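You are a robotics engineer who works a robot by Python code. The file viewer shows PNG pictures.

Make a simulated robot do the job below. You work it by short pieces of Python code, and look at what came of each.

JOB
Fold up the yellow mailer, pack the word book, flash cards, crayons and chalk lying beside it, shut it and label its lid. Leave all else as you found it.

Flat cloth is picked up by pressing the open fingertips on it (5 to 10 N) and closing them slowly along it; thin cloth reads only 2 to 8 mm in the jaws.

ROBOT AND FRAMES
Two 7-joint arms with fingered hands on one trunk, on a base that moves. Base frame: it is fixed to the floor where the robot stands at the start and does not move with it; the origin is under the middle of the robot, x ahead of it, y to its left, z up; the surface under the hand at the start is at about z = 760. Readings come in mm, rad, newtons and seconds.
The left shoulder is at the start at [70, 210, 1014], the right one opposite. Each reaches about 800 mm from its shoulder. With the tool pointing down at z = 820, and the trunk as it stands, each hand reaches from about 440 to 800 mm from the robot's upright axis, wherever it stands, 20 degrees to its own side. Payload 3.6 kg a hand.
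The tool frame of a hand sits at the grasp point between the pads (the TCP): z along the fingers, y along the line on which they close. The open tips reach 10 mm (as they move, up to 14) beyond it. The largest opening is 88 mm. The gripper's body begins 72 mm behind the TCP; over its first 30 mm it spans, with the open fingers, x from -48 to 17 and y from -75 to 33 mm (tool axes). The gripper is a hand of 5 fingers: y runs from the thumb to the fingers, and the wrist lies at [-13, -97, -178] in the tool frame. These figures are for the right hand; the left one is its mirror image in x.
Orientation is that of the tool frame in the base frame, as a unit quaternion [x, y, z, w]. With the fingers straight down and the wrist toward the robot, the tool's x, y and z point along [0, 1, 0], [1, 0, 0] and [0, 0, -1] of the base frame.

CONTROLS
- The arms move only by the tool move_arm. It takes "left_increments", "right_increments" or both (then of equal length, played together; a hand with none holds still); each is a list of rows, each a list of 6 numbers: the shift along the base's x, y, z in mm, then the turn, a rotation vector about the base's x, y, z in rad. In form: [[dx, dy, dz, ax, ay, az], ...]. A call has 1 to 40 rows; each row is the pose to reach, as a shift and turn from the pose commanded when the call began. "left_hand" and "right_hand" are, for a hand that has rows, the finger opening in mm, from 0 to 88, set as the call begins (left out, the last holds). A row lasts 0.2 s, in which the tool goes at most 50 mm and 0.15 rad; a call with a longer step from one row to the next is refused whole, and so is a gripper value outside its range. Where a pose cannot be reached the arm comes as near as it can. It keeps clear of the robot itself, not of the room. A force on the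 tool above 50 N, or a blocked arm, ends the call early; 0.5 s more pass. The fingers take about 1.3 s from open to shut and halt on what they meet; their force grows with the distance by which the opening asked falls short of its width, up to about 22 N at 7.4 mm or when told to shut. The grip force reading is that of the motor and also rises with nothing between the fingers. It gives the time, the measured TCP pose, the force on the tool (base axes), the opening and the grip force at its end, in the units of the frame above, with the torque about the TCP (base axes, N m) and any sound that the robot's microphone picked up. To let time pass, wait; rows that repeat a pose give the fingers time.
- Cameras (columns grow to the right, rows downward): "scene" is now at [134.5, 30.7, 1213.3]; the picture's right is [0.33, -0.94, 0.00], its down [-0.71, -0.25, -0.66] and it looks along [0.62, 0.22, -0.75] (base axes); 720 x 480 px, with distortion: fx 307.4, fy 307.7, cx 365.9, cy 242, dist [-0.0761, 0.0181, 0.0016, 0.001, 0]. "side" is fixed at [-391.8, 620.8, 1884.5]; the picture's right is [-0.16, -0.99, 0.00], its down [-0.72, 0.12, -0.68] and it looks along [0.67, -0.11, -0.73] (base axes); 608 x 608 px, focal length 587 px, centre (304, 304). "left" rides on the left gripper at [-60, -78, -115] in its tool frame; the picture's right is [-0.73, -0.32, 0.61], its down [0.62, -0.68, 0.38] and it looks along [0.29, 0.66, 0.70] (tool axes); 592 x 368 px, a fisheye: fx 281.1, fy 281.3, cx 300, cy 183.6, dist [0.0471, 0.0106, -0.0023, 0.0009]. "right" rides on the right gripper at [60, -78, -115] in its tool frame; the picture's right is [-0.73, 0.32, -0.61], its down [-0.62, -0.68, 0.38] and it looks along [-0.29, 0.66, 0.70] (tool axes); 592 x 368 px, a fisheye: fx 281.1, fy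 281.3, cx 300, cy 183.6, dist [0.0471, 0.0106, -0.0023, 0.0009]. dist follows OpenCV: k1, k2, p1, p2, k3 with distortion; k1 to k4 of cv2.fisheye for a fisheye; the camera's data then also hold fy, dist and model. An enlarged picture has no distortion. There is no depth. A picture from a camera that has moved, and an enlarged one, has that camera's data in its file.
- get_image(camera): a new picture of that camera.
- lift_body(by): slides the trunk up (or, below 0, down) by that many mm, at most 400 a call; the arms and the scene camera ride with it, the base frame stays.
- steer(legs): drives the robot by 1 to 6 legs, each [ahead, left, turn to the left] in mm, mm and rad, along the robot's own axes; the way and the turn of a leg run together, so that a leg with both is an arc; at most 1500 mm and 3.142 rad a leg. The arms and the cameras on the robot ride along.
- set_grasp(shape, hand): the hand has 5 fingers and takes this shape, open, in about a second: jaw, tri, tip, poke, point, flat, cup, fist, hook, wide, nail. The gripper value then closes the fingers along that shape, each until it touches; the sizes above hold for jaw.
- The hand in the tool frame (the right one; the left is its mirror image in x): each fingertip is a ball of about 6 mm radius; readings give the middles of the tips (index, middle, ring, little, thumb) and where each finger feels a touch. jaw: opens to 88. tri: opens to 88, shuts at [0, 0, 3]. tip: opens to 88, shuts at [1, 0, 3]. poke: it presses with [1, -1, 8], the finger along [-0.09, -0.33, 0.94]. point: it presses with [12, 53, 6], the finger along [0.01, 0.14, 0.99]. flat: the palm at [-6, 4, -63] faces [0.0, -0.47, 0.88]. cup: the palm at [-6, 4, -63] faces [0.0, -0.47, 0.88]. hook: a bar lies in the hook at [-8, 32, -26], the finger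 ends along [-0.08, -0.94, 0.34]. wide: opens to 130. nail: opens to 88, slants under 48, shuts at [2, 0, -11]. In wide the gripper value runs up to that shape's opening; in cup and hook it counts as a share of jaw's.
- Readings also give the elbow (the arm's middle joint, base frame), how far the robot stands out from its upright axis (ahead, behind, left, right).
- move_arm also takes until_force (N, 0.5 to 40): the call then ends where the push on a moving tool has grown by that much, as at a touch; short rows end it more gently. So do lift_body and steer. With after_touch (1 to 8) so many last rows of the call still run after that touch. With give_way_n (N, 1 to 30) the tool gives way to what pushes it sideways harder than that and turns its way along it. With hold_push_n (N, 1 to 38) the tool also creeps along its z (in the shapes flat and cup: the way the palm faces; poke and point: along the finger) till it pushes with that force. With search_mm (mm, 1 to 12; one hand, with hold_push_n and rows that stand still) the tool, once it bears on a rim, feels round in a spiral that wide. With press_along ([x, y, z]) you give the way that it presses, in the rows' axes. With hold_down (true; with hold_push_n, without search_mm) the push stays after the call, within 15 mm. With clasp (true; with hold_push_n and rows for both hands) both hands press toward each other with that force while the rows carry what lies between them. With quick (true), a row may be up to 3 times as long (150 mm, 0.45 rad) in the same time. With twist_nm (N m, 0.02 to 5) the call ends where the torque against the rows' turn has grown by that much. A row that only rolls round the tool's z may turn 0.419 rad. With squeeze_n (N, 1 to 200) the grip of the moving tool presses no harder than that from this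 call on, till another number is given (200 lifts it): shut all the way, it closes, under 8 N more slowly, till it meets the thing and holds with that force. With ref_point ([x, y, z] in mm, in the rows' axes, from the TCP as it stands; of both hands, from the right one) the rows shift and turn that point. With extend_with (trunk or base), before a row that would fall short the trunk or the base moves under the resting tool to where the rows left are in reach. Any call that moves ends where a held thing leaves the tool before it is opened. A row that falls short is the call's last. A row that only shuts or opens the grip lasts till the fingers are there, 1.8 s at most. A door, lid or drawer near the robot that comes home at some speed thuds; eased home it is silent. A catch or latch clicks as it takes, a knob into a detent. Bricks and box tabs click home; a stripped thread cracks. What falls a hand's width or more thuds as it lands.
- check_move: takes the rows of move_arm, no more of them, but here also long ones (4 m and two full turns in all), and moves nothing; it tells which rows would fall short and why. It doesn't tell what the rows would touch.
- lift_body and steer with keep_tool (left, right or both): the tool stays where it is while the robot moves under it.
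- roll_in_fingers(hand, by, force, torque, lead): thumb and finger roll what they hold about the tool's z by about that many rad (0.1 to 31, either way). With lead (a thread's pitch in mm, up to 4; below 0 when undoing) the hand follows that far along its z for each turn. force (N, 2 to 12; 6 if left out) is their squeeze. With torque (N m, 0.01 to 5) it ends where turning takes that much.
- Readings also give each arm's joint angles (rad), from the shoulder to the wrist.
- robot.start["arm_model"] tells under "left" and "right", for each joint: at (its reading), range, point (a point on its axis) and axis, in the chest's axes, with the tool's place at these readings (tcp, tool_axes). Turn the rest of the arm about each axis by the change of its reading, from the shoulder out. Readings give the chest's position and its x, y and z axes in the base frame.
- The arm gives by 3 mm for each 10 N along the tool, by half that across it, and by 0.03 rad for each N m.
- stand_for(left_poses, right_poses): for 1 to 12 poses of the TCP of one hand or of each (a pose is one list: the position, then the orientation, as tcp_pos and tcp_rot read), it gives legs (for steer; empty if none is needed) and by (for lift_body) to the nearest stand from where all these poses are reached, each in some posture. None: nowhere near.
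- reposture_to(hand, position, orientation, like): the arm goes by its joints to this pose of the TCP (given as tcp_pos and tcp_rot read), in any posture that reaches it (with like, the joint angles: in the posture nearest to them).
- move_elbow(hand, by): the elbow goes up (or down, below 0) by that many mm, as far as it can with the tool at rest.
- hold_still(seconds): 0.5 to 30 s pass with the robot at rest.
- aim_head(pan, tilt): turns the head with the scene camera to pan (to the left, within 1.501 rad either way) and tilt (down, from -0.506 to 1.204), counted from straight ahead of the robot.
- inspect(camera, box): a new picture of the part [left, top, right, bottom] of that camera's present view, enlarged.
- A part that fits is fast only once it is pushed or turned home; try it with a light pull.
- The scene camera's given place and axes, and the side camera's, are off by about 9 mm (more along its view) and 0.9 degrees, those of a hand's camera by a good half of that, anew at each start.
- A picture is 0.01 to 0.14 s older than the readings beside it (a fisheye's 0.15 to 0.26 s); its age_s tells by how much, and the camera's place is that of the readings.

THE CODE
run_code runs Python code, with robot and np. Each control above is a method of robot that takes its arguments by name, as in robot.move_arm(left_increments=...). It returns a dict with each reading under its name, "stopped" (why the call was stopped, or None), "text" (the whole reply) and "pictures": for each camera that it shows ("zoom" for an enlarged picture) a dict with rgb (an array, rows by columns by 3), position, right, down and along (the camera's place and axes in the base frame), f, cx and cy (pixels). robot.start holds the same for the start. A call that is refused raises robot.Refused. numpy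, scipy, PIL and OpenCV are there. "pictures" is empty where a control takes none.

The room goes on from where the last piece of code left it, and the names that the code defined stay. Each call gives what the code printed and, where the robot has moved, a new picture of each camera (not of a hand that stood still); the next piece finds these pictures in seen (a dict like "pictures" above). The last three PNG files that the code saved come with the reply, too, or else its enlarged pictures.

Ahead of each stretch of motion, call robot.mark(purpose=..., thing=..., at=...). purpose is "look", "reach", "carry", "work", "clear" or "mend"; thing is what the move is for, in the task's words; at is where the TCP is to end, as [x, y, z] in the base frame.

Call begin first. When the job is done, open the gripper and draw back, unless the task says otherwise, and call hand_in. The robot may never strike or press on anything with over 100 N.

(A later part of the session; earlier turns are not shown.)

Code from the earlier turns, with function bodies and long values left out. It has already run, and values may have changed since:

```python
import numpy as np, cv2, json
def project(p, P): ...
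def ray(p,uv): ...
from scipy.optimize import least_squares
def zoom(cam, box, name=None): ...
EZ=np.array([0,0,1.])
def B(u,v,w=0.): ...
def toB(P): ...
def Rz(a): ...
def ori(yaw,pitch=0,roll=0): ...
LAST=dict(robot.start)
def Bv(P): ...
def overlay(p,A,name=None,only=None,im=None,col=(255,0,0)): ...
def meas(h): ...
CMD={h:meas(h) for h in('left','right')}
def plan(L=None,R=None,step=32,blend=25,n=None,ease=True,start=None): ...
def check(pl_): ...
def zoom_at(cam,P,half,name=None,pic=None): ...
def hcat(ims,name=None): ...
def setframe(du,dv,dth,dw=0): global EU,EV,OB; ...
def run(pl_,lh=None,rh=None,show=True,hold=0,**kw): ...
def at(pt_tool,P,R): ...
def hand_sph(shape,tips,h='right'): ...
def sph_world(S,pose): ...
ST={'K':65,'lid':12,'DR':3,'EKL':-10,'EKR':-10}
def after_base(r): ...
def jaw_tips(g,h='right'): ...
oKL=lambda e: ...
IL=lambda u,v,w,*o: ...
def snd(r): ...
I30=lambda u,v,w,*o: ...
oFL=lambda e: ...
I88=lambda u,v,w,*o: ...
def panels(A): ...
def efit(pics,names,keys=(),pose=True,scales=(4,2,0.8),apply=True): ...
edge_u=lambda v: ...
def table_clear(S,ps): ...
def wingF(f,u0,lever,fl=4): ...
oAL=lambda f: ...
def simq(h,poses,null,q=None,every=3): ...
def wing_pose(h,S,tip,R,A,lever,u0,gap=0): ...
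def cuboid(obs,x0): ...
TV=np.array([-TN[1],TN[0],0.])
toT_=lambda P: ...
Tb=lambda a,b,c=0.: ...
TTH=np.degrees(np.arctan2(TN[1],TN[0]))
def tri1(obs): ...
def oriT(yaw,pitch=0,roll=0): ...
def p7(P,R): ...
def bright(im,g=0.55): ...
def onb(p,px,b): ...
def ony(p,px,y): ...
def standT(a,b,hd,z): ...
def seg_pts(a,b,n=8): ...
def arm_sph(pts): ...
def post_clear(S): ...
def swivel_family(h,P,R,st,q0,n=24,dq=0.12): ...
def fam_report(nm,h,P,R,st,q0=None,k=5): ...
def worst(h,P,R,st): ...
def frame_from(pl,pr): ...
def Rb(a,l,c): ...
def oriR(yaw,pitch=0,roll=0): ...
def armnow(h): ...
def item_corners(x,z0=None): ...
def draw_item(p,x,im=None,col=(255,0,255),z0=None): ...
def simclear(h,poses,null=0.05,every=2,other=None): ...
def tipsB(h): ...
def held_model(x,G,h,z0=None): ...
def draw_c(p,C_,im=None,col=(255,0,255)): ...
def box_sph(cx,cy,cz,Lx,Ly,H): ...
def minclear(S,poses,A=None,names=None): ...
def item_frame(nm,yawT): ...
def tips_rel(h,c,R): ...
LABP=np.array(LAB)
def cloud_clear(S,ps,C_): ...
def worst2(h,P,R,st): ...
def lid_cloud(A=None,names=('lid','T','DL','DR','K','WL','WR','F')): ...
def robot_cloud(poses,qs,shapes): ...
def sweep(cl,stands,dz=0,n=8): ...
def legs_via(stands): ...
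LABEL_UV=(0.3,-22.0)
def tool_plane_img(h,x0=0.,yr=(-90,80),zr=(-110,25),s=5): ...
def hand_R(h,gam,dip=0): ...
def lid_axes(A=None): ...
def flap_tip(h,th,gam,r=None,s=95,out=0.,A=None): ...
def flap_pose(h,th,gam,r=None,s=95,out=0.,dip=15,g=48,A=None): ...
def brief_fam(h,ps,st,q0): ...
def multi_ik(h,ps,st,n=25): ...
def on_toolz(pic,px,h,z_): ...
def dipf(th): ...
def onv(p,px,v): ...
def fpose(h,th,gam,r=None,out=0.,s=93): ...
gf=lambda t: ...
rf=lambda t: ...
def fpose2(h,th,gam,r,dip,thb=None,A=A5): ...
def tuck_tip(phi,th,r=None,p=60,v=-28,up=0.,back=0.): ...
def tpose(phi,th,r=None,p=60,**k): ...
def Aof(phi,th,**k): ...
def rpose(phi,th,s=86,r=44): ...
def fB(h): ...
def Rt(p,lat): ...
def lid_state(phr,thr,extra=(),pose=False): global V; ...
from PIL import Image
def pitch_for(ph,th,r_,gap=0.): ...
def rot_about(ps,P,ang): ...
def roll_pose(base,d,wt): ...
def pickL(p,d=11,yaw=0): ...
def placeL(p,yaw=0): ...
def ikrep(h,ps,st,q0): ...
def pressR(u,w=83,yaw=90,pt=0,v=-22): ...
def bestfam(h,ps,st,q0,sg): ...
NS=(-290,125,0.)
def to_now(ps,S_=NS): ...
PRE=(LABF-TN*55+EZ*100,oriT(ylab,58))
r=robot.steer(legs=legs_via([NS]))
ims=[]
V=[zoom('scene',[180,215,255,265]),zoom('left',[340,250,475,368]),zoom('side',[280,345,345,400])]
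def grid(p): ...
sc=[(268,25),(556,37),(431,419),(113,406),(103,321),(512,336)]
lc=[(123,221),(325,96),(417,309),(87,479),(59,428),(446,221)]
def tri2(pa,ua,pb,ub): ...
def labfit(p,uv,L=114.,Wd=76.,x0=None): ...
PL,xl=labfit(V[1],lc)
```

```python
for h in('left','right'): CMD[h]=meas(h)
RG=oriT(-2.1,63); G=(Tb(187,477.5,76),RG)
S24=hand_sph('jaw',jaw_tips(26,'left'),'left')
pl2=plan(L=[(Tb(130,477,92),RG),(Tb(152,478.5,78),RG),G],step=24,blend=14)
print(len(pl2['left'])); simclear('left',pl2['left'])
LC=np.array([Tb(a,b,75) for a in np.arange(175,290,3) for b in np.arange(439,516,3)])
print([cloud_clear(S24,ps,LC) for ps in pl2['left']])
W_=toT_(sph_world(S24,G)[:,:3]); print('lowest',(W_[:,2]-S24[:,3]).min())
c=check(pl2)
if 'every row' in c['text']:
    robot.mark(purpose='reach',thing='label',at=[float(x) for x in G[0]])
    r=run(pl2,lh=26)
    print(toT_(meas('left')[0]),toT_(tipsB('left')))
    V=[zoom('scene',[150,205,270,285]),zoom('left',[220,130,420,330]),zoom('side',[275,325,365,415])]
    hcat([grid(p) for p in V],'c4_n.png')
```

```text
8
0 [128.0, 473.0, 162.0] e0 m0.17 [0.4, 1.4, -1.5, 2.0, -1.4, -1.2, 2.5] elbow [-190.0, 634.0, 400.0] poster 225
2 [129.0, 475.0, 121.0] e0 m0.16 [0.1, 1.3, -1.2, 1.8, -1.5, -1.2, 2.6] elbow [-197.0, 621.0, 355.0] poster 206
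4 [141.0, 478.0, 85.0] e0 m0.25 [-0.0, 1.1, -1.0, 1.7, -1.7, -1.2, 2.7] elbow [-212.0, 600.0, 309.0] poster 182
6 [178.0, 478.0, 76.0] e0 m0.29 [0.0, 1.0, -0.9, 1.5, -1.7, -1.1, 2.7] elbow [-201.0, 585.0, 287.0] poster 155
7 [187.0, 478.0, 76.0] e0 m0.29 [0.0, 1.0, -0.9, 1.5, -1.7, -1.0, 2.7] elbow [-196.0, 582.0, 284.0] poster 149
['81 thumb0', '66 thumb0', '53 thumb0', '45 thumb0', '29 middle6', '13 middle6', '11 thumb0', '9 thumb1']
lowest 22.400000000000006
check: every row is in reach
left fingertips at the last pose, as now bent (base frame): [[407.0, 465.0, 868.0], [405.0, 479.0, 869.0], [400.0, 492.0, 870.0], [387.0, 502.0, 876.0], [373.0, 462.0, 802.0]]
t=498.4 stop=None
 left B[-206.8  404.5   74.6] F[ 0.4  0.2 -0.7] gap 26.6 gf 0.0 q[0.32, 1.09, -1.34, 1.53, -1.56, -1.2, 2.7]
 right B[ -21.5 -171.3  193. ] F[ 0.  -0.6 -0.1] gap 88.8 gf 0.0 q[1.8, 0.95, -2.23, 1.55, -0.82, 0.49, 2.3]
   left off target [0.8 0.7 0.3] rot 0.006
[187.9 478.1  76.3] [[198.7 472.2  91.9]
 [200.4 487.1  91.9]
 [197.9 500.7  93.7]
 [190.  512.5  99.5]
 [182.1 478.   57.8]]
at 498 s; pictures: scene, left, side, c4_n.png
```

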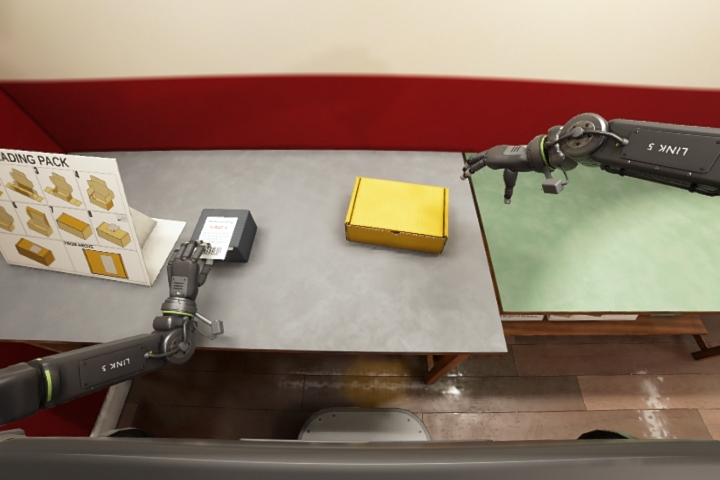

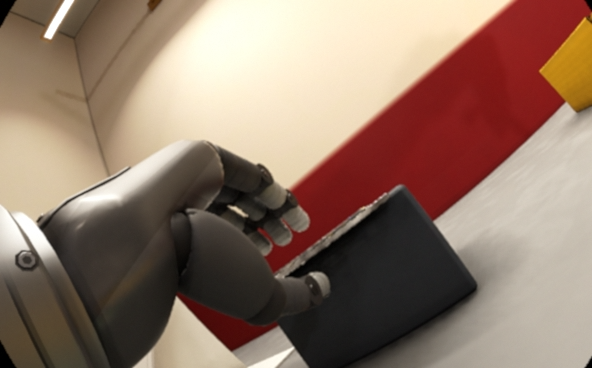

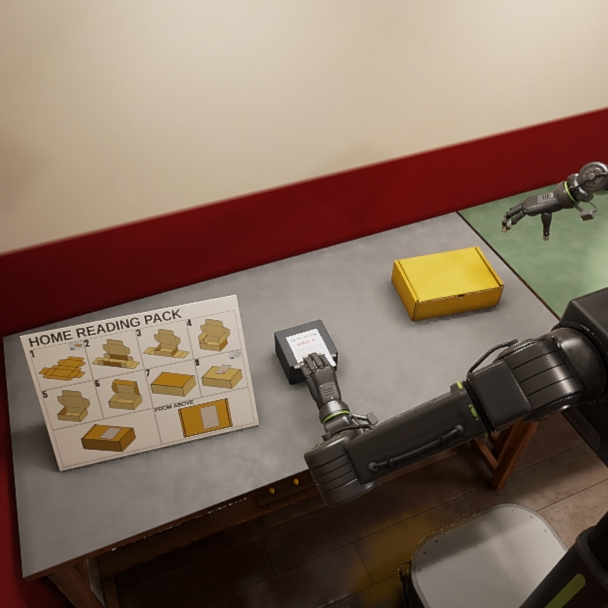

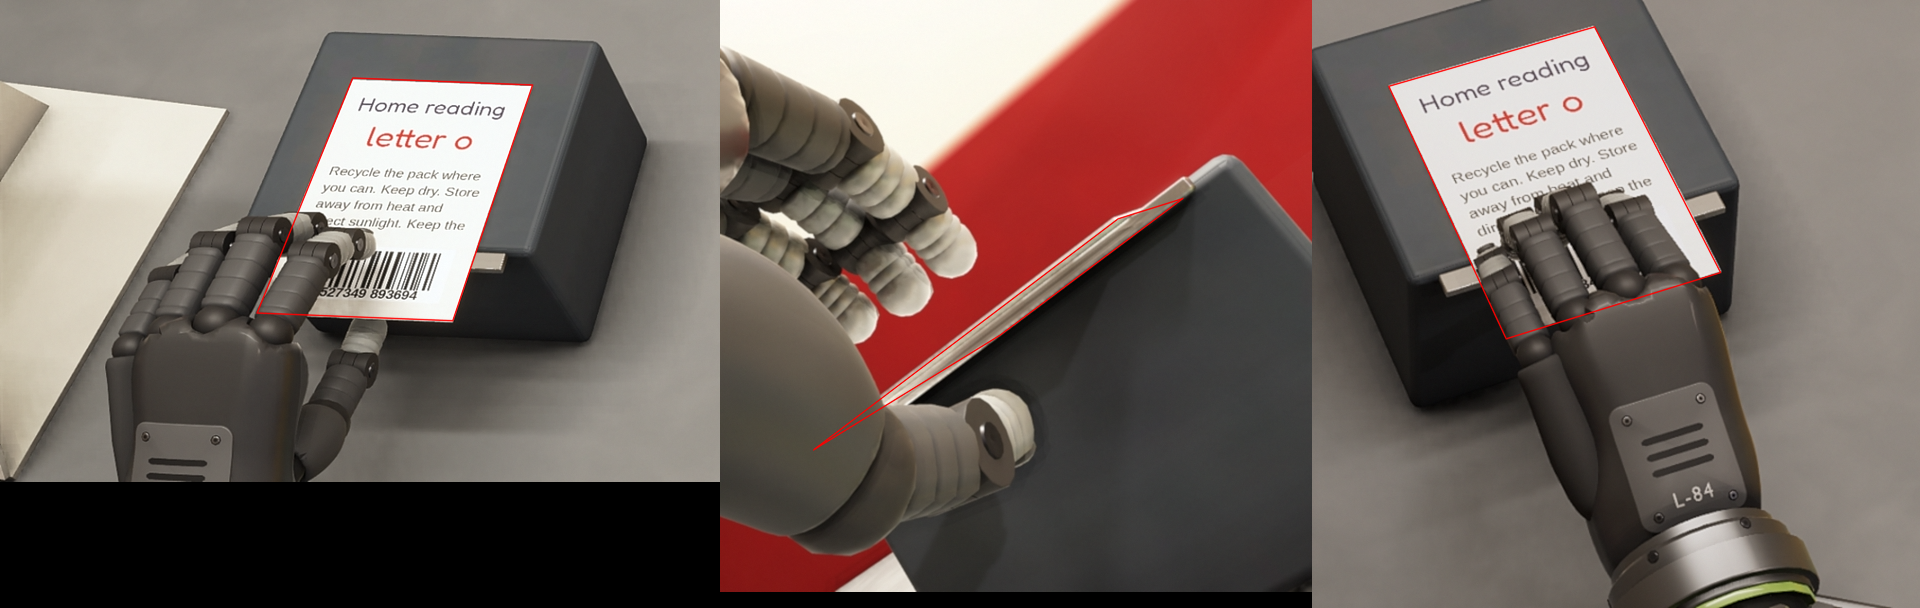

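```python
robot.mark(purpose='reach',thing='label',at=[float(x) for x in G[0]])
r=run({'left':[CMD['left']]},lh=0,squeeze_n=12)
print(LAST['left_fingertips'],toT_(tipsB('left')))
V=[zoom('scene',[150,205,270,285]),zoom('left',[220,130,420,330]),zoom('side',[275,325,365,415])]
hcat([grid(p) for p in V],'c4_o.png')
```

```text
t=500.2 stop=None
 left B[-208.7  405.7   75.2] F[-1.1 -0.4  0.7] gap 0.1 gf 10.6 q[0.32, 1.09, -1.34, 1.53, -1.56, -1.2, 2.7]
 right B[ -21.6 -171.4  192.9] F[ 0.1 -0.1 -0.7] gap 88.8 gf 0.1 q[1.8, 0.95, -2.23, 1.55, -0.82, 0.49, 2.3]
 {'left_mean force': [-0.26, -0.06, 0.44], 'left_touch': [[-5.0, 0.7, 5.2], [9.0, 1.0, 7.0], [22.6, -0.6, 2.4], None, [-0.3, -6.6, -9.3]], 'right_mean force': [0.09, -0.02, -0.2]}
   left off target [-1.1  1.9  0.9] rot 0.006
[[-5.5, 4.8, 2.8], [9.3, 6.5, 3.3], [24.2, 4.0, 1.5], [36.4, 5.0, -10.3], [-0.2, -8.2, 3.7]] [[190.6 473.9  79.9]
 [192.4 488.6  81.2]
 [190.3 503.6  79.9]
 [180.7 516.2  86.1]
 [185.8 479.4  67.9]]
at 500 s; pictures: scene, left, side, c4_o.png
```

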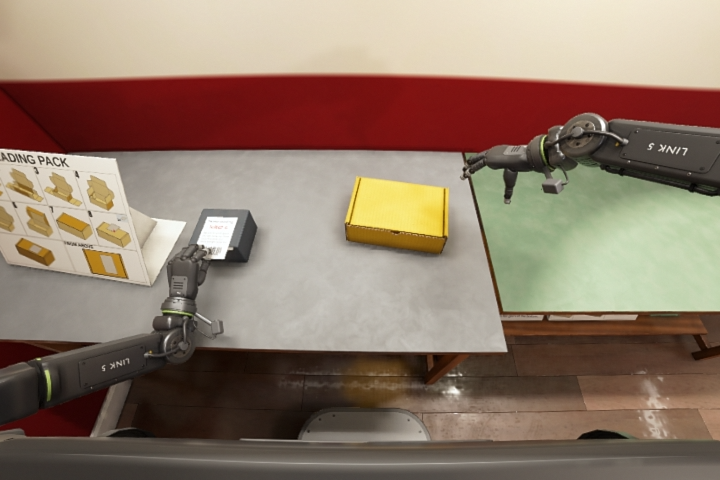

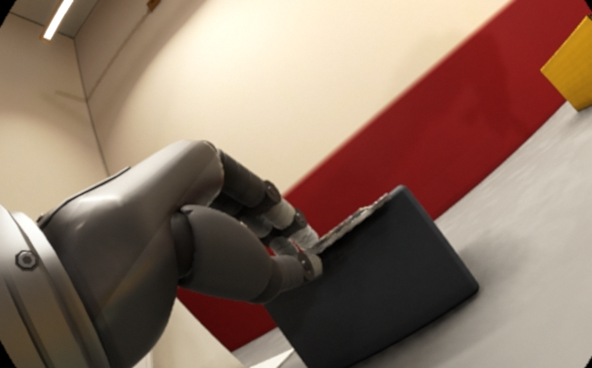

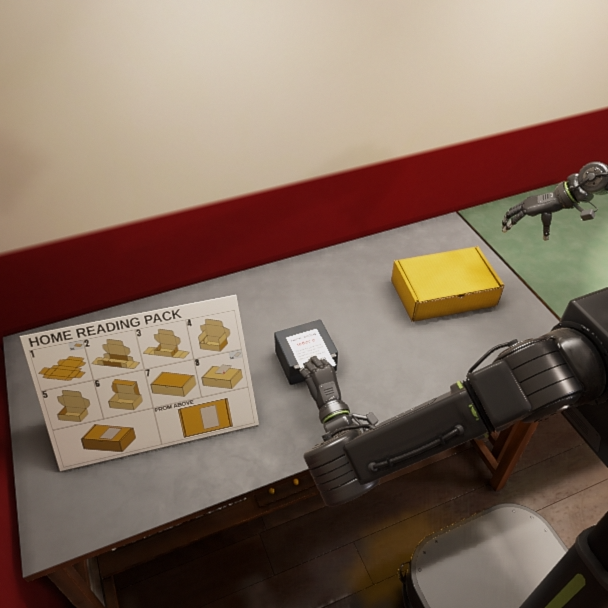

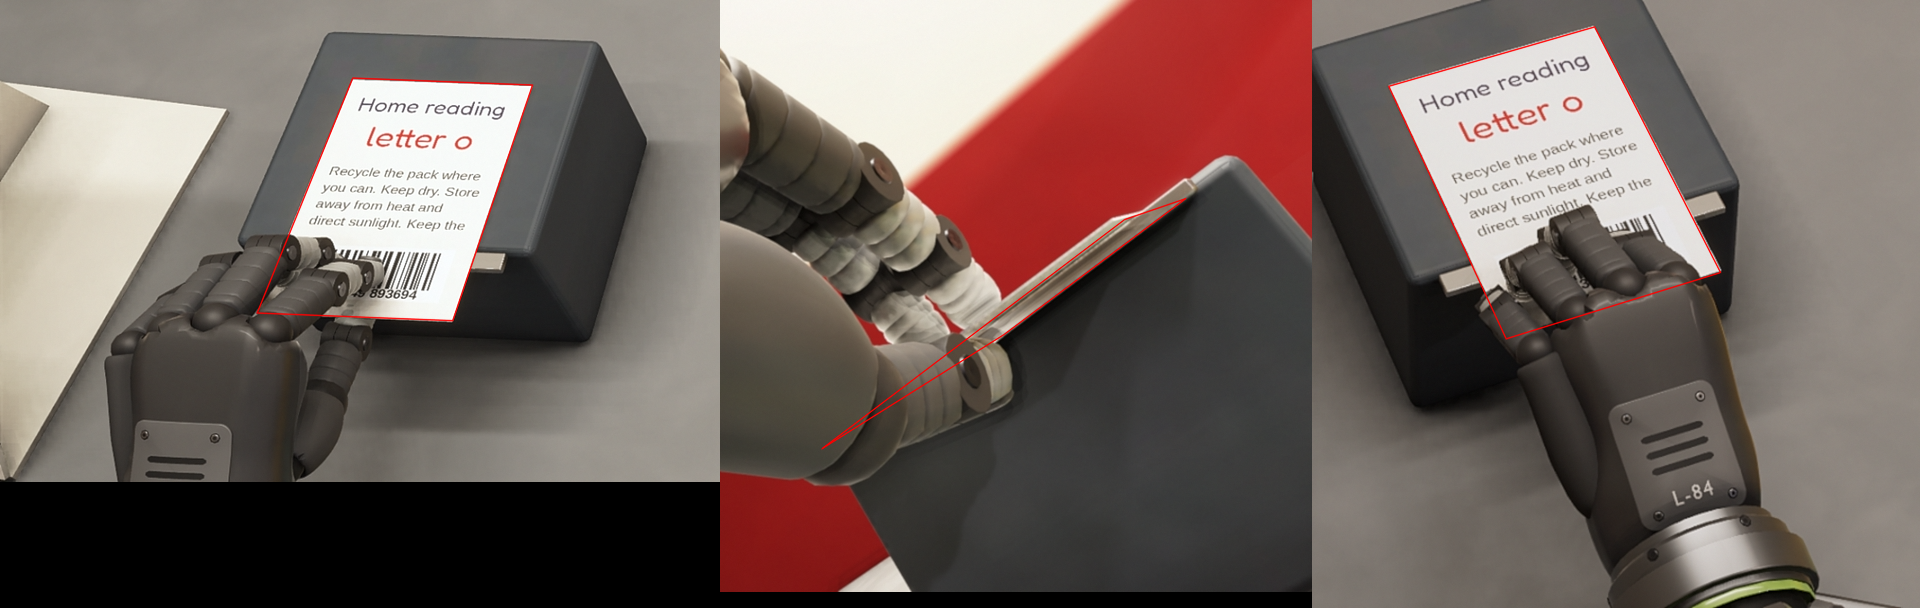

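```python
c0=CMD['left']; LD=RG[:,1]*[1,1,0]; LD/=np.linalg.norm(LD)
pl2={'left':[(c0[0]-LD*d+EZ*e,c0[1]) for d,e in ((3,0.7),(7,2),(12,4),(17,7),(22,11))]}
robot.mark(purpose='work',thing='label',at=[float(x) for x in pl2['left'][-1][0]])
r=run(pl2,until_force=9)
print(LAST['left_fingertips'],toT_(tipsB('left')),r.get('heard'))
V=[zoom('scene',[150,205,270,285]),zoom('left',[220,130,420,330]),zoom('side',[275,325,365,415])]
hcat([grid(p) for p in V],'c4_p.png')
```

```text
t=501.3 stop=stopped in row 3 (left hand): the force on the tool changed by as much as was asked; the commanded pose now lies on the row's line, as far along as the tool got
 left B[-209.2  404.    75.2] F[3.9 1.5 3.1] gap 0.1 gf 12.1 q[0.31, 1.09, -1.34, 1.54, -1.56, -1.2, 2.7]
 right B[ -21.8 -171.4  193.3] F[-0.6  0.3 -0.9] gap 88.8 gf 0.0 q[1.8, 0.95, -2.23, 1.55, -0.82, 0.49, 2.3]
 {'left_touch': [[-4.6, 2.0, 3.6], [9.9, 2.2, 5.8], [24.3, 0.9, 2.2], None, [0.8, -0.4, -1.5]]}
   left off target [ 20.2   2.9 -10.1] rot 0.012
[[-5.5, 4.8, 2.8], [9.3, 6.5, 3.3], [23.6, 5.6, 1.2], [34.0, 2.6, -9.9], [-0.5, -3.5, 1.7]] [[189.9 472.3  79.9]
 [191.7 487.   81.3]
 [190.  501.4  81.5]
 [179.2 512.2  83.8]
 [185.4 477.5  73. ]] None
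at 501 s; pictures: scene, side, c4_p.png
```

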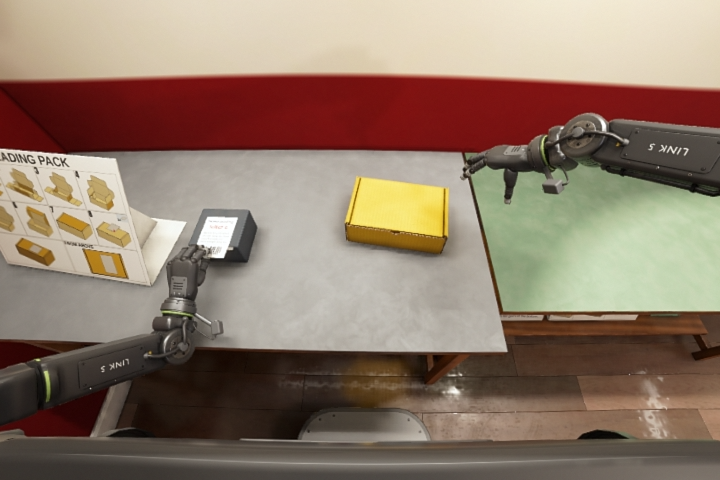

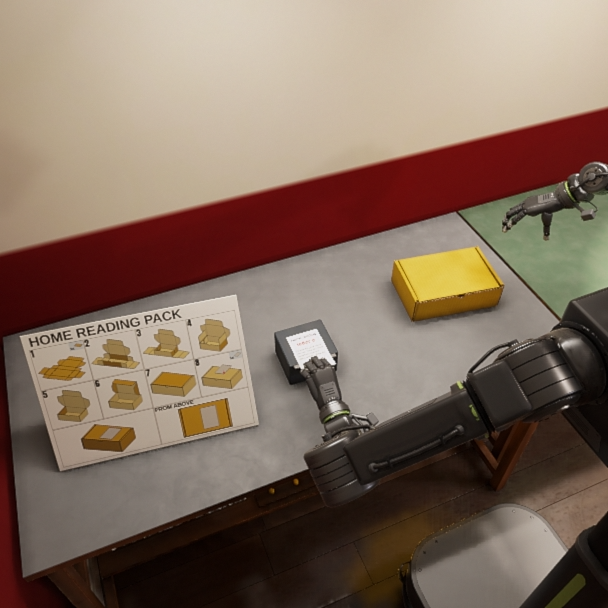

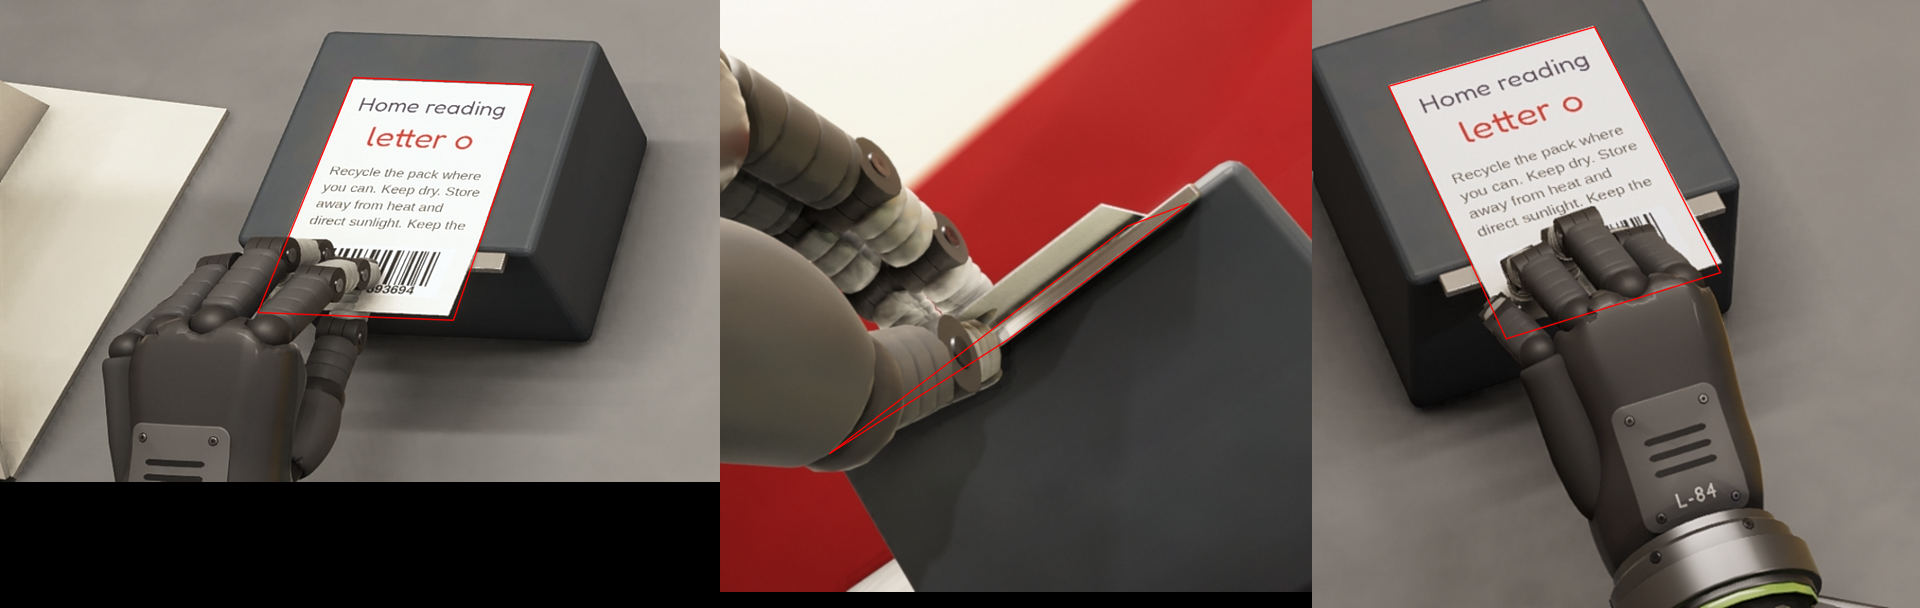

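```python
c0=(meas('left')[0],RG); CMD['left']=(meas('left')[0],CMD['left'][1])
GP=np.array([0,0,3.]); P0=c0[0]+c0[1]@GP
def peel(s,p): return at(GP,P0+LD*s*np.sin(np.radians(20))+EZ*s*np.cos(np.radians(20)),oriT(-2.1,p))
pl2={'left':[peel(s,63-min(s,40)/40*10) for s in np.arange(5,86,5.)]}
c=check(pl2)
robot.mark(purpose='work',thing='label',at=[float(x) for x in pl2['left'][-1][0]])
r=run(pl2,until_force=11)
print(LAST['left_fingertips'],toT_(tipsB('left')),r.get('heard'))
V=[zoom('scene',[130,185,280,285]),zoom('left',[220,130,458,368]),zoom('side',[265,300,375,410])]
hcat([grid(p) for p in V],'c4_q.png')
```

```text
check: every row is in reach
left fingertips at the last pose, as now bent (base frame): [[422.0, 468.0, 919.0], [419.0, 482.0, 920.0], [414.0, 496.0, 920.0], [401.0, 505.0, 924.0], [414.0, 472.0, 912.0]]
t=505.2 stop=None
 left B[-180.8  408.5  156. ] F[ 0.7 -0.3 -0.5] gap 0.1 gf 12.3 q[0.41, 1.33, -1.24, 1.9, -1.22, -0.9, 2.44]
 right B[ -21.6 -171.3  193.1] F[-0.6 -0.7 -0.2] gap 88.8 gf 0.1 q[1.8, 0.95, -2.23, 1.55, -0.82, 0.49, 2.3]
 {'left_touch': [[-5.0, 0.5, 2.1], [8.9, -0.6, 3.5], None, None, [-0.4, 0.2, 2.4]]}
   left off target [-0.7  0.9  0.5] rot 0.004
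[[-4.8, 5.6, 2.2], [9.0, 5.4, 1.7], [23.5, 0.9, 0.5], [34.0, 2.6, -9.9], [-0.5, -3.5, 1.7]] [[219.2 472.9 160.9]
 [219.2 486.7 161. ]
 [216.1 501.3 158.1]
 [209.1 512.1 165.7]
 [213.5 477.4 153.9]] None
at 505 s; pictures: scene, left, side, c4_q.png
```

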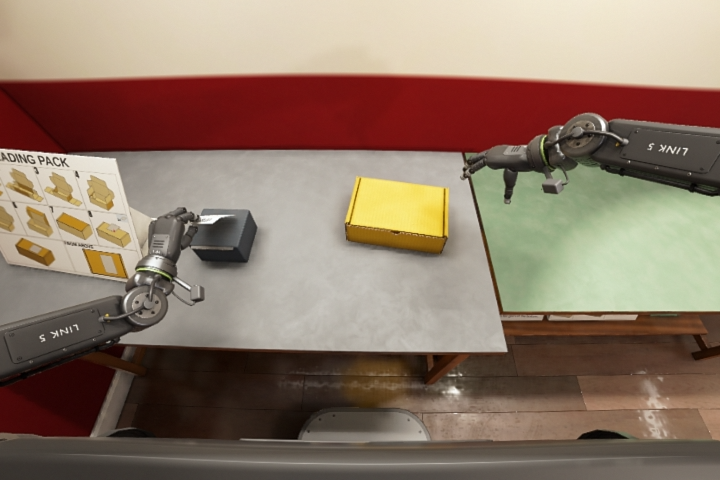

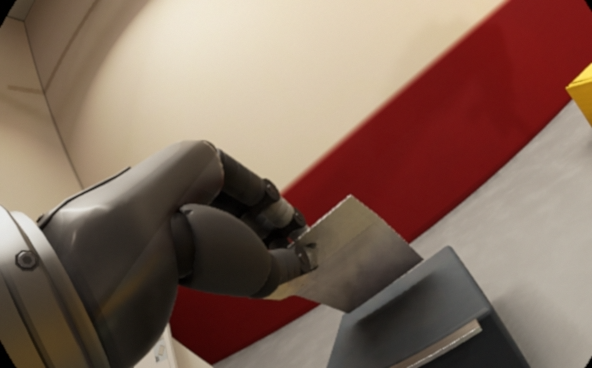

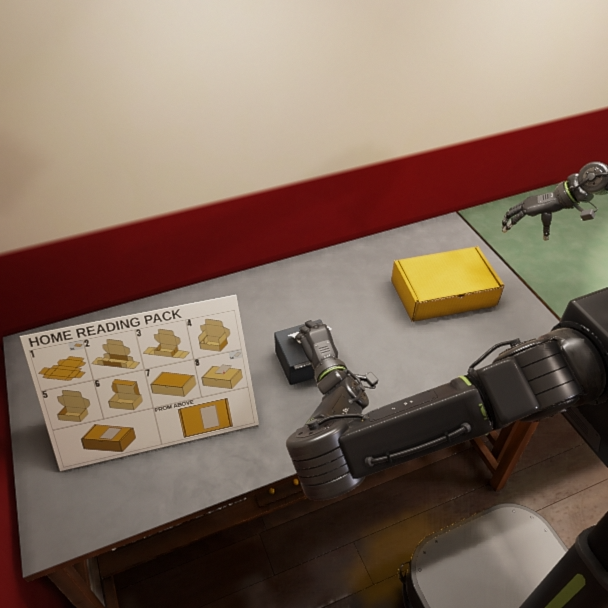

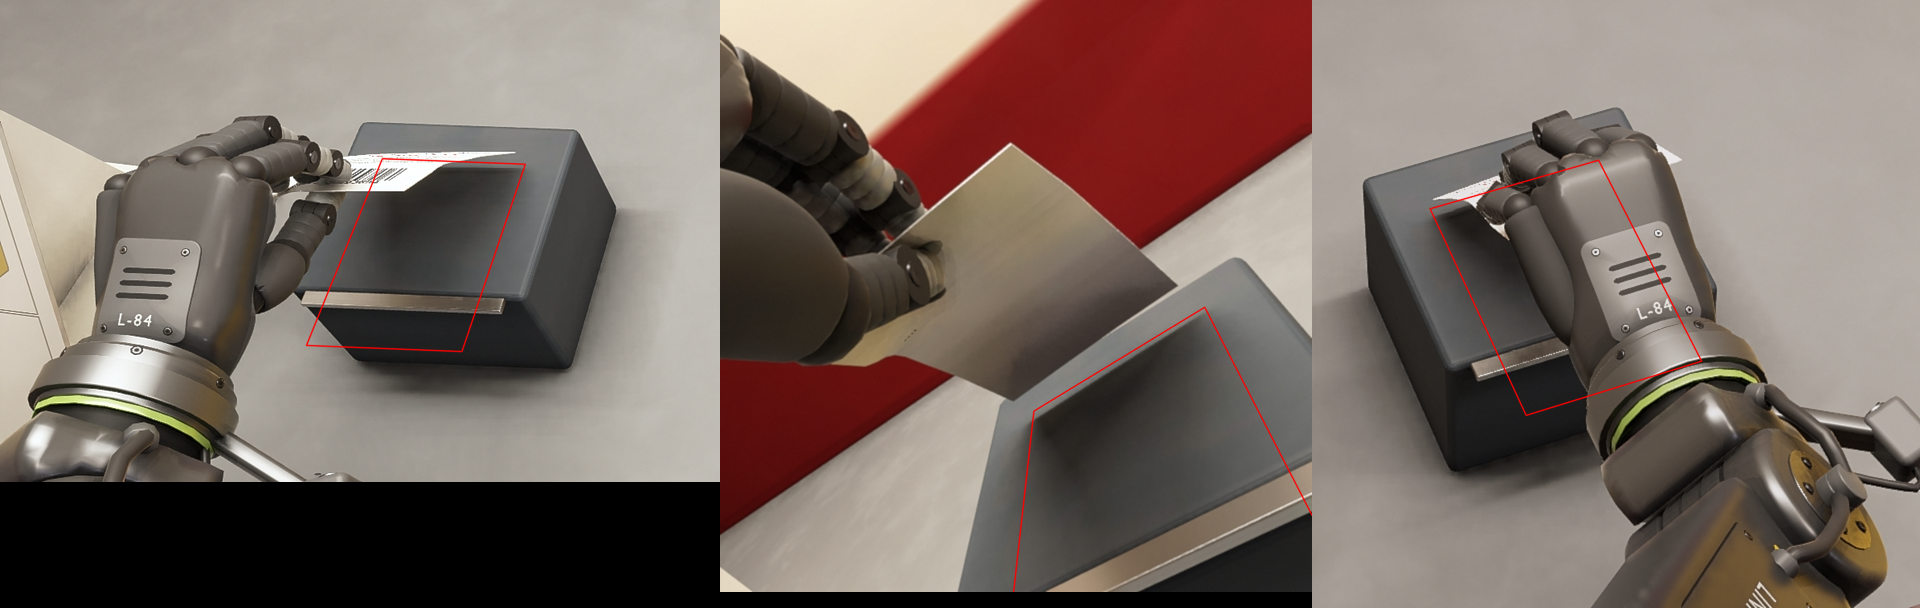

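```python
m0=meas('left')
def totool(X,m=None):
    m=m or meas('left'); return (np.asarray(X)-m[0])@m[1]
obs={'frontR':[(0,(408,191)),(1,(290,143))],'farR':[(0,(516,152)),(1,(457,286))],'farR2':[(2,(371,161)),(1,(457,286))],'farL':[(2,(120,200)),(1,(294,400))]}
for k,o in obs.items():
    X,e=tri2(V[o[0][0]],o[0][1],V[o[1][0]],o[1][1]); print(k,toT_(X),round(e,1),'tool',np.round(totool(X,m0),1))
VL=[zoom('left',[250,180,438,368]),zoom('right',[100,0,260,100]),zoom('scene',[165,195,255,245])]
for i,p in enumerate(VL): Image.fromarray(p['rgb']).save('c4_r%d.png'%i)
```

```text
frontR [206.1 436.5 164.9] 3.1 tool [-41.7   1.8  -9.6]
farR [290.2 435.9  85.8] 1.5 tool [-39.  -11.2 105.2]
farR2 [241.3 424.8 111.5] 19.0 tool [-52.  -19.7  50.9]
farL [288.4 511.3  85.4] 1.6 tool [ 36.3 -14.3 101.6]
at 505 s; pictures: c4_r0.png, c4_r1.png, c4_r2.png
```

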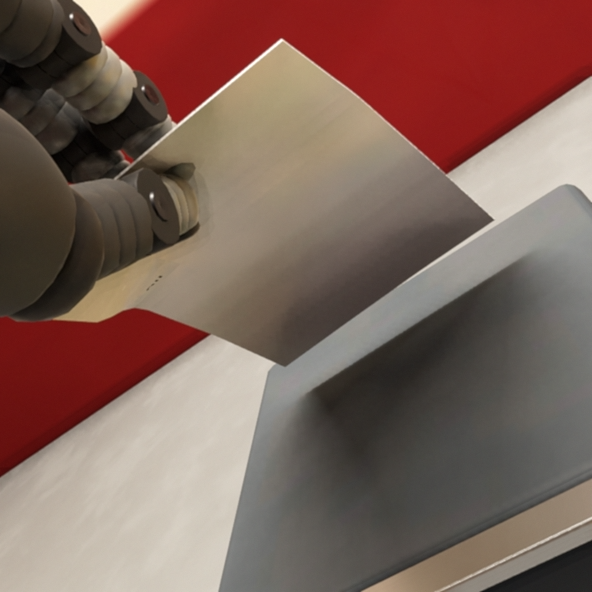

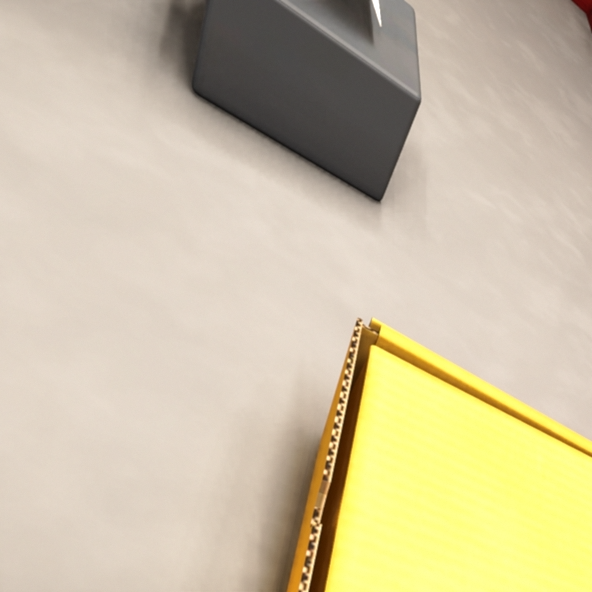

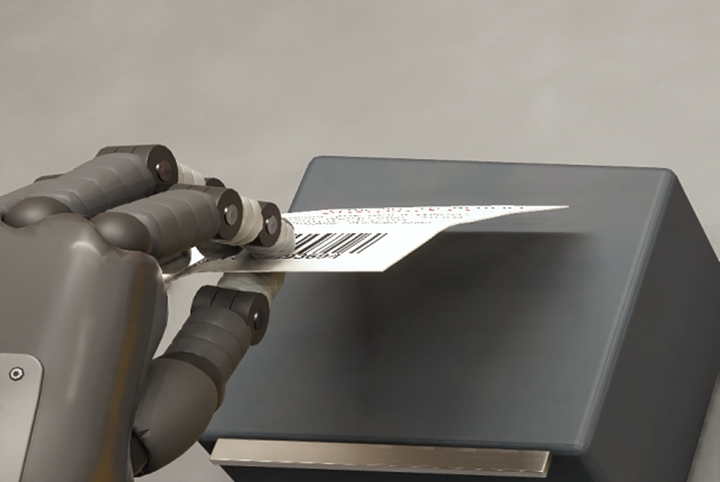

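```python
ST.update(K=89,lid=92,F=84.5)
VB=[zoom_at('scene',B(0,0,60),55),zoom('right',[100,20,340,260])]
for vv in (VB[:1],VB[1:],VB): efit(vv,['F','WL','WR','SL','SR','lid'],keys=(),pose=True,apply=False)
hcat([overlay(VB[0],ST,only=['lid','F','SR','SL']),overlay(VB[1],ST,only=['lid','F','SR','SL','WR'])],'c4_s.png')
print(LABEL_UV)
```

```text
efit {'du': 5.87, 'dv': -0.63, 'dth': 0.02} inliers 108/132
efit {'du': 1.77, 'dv': -1.14, 'dth': -0.43} inliers 109/132
efit {'du': 2.27, 'dv': -0.87, 'dth': -0.25} inliers 209/264
(0.3, -22.0)
at 505 s; pictures: c4_s.png
```

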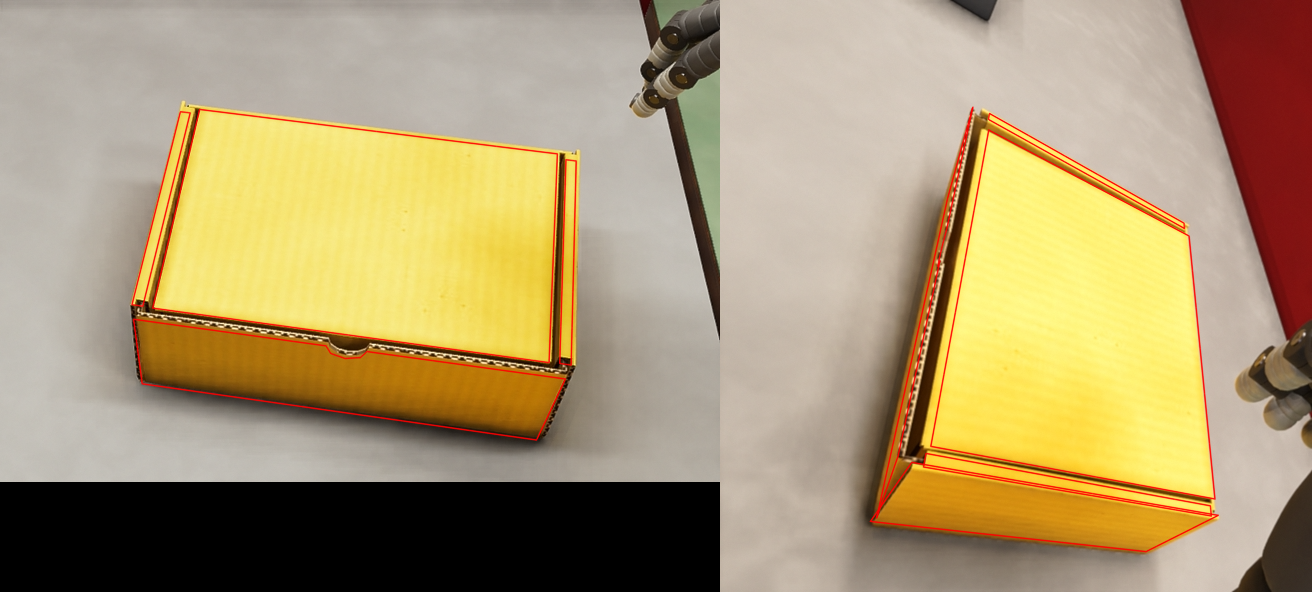

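```python
setframe(2.0,-1.0,-0.3)
FE=np.array([-1.3,-12.7,103.4])
HV=at(FE,B(57,-22,76+18),ori(-1.5,62))
c0=CMD['left']
mid=at(FE,B(30,130,125),oriT(-7,58))
pl2=plan(L=[(c0[0]+EZ*35-TV*25,c0[1]),mid,HV],step=36,blend=40); print(len(pl2['left']))
print([np.round(toB(ps[0]+ps[1]@FE)).tolist() for ps in pl2['left']])
simclear('left',pl2['left'],every=3); c=check(pl2)
if 'every row' in c['text']:
    robot.mark(purpose='carry',thing='label',at=[float(x) for x in HV[0]])
    r=run(pl2,hold=1)
    VL=[zoom_at('scene',B(0,-10,95),55),zoom('right',[100,20,340,260]),zoom('left',[220,130,458,368]),zoom_at('side',B(0,-10,95),55)]
    hcat([VL[0]['rgb'],VL[1]['rgb']],'c4_t.png'); hcat([VL[2]['rgb'],VL[3]['rgb']],'c4_t2.png')
```

```text
17
[[-108.0, 408.0, 93.0], [-104.0, 393.0, 107.0], [-93.0, 368.0, 117.0], [-78.0, 339.0, 119.0], [-63.0, 309.0, 120.0], [-47.0, 279.0, 121.0], [-32.0, 249.0, 122.0], [-16.0, 219.0, 123.0], [-1.0, 189.0, 123.0], [15.0, 159.0, 124.0], [27.0, 128.0, 123.0], [36.0, 96.0, 118.0], [42.0, 64.0, 111.0], [48.0, 32.0, 105.0], [52.0, 6.0, 100.0], [55.0, -12.0, 96.0], [57.0, -22.0, 94.0]]
0 [215.0, 469.0, 167.0] e0 m0.53 [0.4, 1.3, -1.2, 1.9, -1.2, -0.9, 2.4] elbow [-172.0, 625.0, 376.0] poster 171
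3 [232.0, 397.0, 192.0] e0 m0.47 [0.4, 1.2, -1.0, 2.0, -1.0, -0.9, 2.1] elbow [-158.0, 608.0, 339.0] poster 218
6 [261.0, 303.0, 192.0] e0 m0.54 [0.4, 0.9, -1.0, 2.0, -1.0, -0.9, 1.8] elbow [-125.0, 551.0, 268.0] poster 258
9 [291.0, 209.0, 192.0] e0 m0.57 [0.4, 0.5, -1.0, 1.8, -1.0, -0.8, 1.6] elbow [-92.0, 472.0, 222.0] poster 269
12 [300.0, 114.0, 176.0] e0 m0.60 [0.4, 0.3, -1.0, 1.6, -1.2, -0.8, 1.6] elbow [-77.0, 389.0, 198.0] poster 314
15 [299.0, 41.0, 158.0] e0 m0.46 [0.5, 0.1, -1.1, 1.3, -1.4, -0.8, 1.8] elbow [-65.0, 327.0, 198.0] poster 351
16 [299.0, 31.0, 156.0] e0 m0.44 [0.5, 0.0, -1.1, 1.3, -1.4, -0.8, 1.8] elbow [-63.0, 319.0, 200.0] poster 356
check: every row is in reach
left fingertips at the last pose, as now bent (base frame): [[610.0, 56.0, 919.0], [610.0, 70.0, 919.0], [605.0, 83.0, 916.0], [596.0, 95.0, 922.0], [606.0, 60.0, 911.0]]
t=509.1 stop=None
 left B[-27.8 -19.2 153.7] F[-0.3 -0.7  0.8] gap 0.1 gf 12.1 q[0.68, 0.1, -1.38, 1.3, -1.17, -1.04, 1.86]
 right B[ -22.2 -171.8  192.1] F[ 0.2 -0.4  0.2] gap 88.8 gf 0.1 q[1.81, 0.95, -2.24, 1.55, -0.82, 0.48, 2.3]
 {'left_touch': [[-6.2, 1.3, 3.8], [8.9, -0.4, 1.4], None, None, [0.9, 0.5, 1.4]]}
   left off target [ 0.4 -0.7 -0.1] rot 0.003
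at 509 s; pictures: scene, left, side, c4_t.png, c4_t2.png
```

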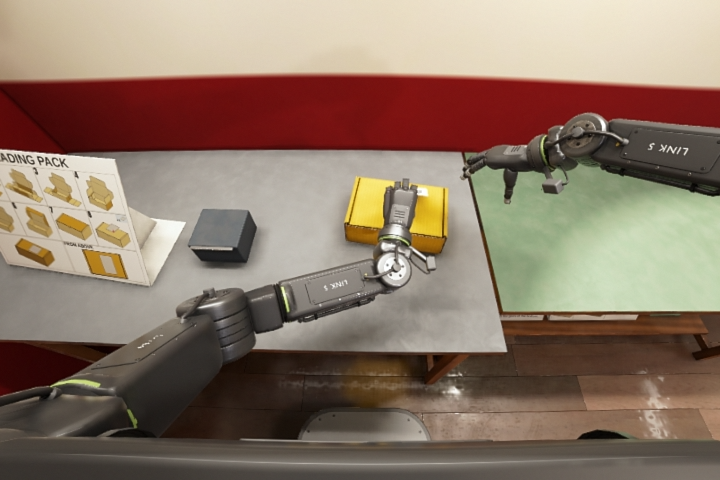

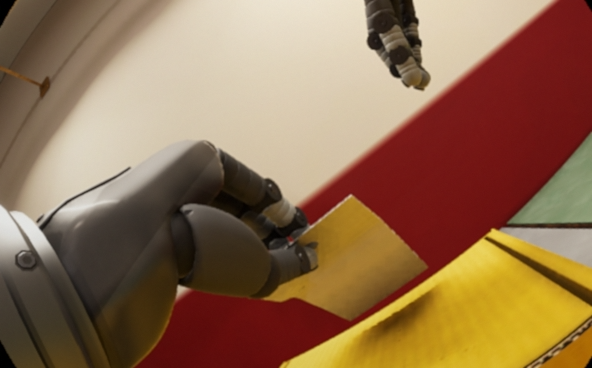

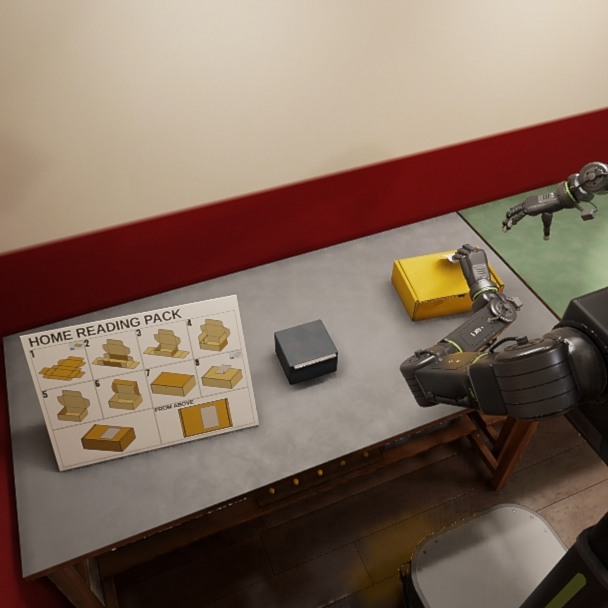

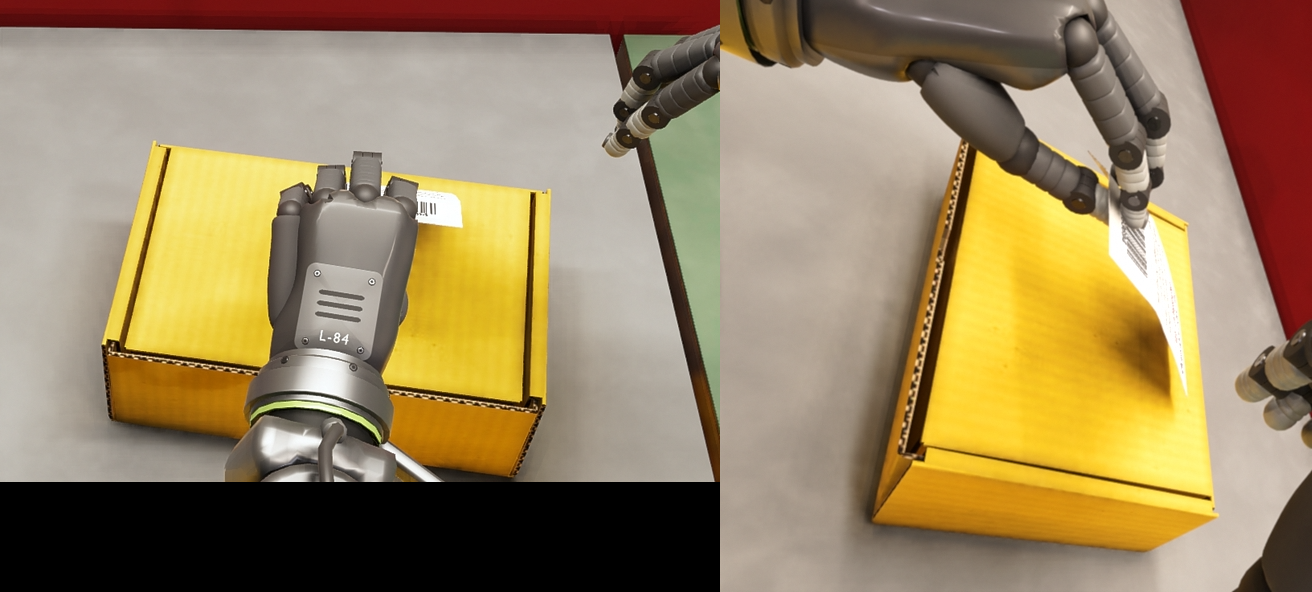

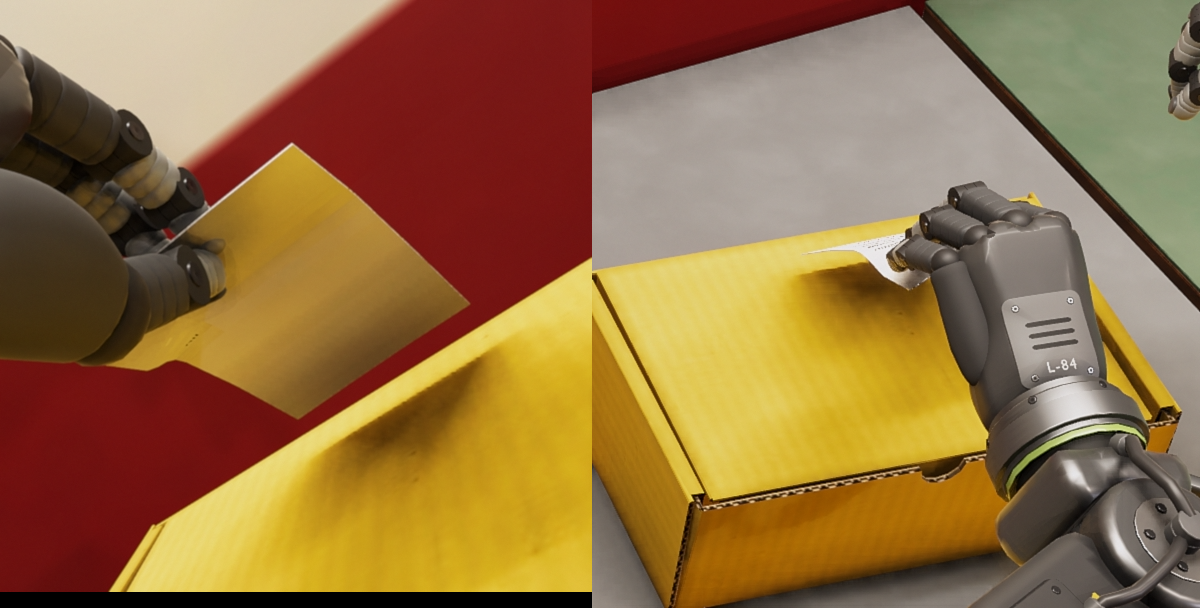

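```python
obs={'farR':[(1,(467,396)),(2,(470,303))],'farR_s':[(0,(458,194)),(1,(467,396))],'frontR':[(1,(389,254)),(2,(292,143))],'frontR_s':[(0,(462,227)),(2,(292,143))],'farL':[(3,(214,253)),(2,(298,418))],'frontL':[(3,(317,291)),(1,(366,149))]}
CO={}
for k,o in obs.items():
    X,e=tri2(VL[o[0][0]],o[0][1],VL[o[1][0]],o[1][1]); CO[k]=X; print(k,toB(X),round(e,1),'tool',np.round(totool(X),1))
# far-left corner from the hand camera alone: 76 mm from far-right
d=ray(VL[2],np.array([[298,418.]]))[0]; d/=np.linalg.norm(d); o=VL[2]['position']
for t in np.arange(215,262,4.): X=o+d*t; print(t,toB(X),round(np.linalg.norm(X-CO['farR']),1))
# lid edges as seen by the left camera
im=overlay(VL[2],ST,only=['lid','SL','SR']); im2=overlay(VL[3],ST,only=['lid','SL','SR','F']); hcat([im,im2],'c4_u.png')
```

```text
farR [ 49.5 -57.9  92. ] 2.8 tool [-36.8 -17.5  98.1]
farR_s [ 44.2 -62.1  99.2] 0.7 tool [-41.  -13.6  90.2]
frontR [-38.3 -57.7 161.4] 2.2 tool [-38.7   2.4 -12. ]
frontR_s [-37.3 -58.4 160.7] 0.1 tool [-39.4   2.3 -10.8]
farL [49.4 16.  90.2] 2.3 tool [ 37.1 -20.2  97.2]
frontL [-44.6  16.3 151.7] 0.8 tool [ 35.  -10.2 -14.6]
215.0 [25.9  6.5 95.4] 68.7
219.0 [29.5  8.1 94.5] 69.0
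223.0 [33.1  9.6 93.6] 69.6
227.0 [36.6 11.2 92.6] 70.3
231.0 [40.2 12.8 91.7] 71.3
235.0 [43.7 14.3 90.8] 72.5
239.0 [47.3 15.9 89.8] 73.9
243.0 [50.9 17.4 88.9] 75.5
247.0 [54.4 19.  87.9] 77.2
251.0 [58.  20.6 87. ] 79.1
255.0 [61.5 22.1 86.1] 81.2
259.0 [65.1 23.7 85.1] 83.4
at 509 s; pictures: c4_u.png
```

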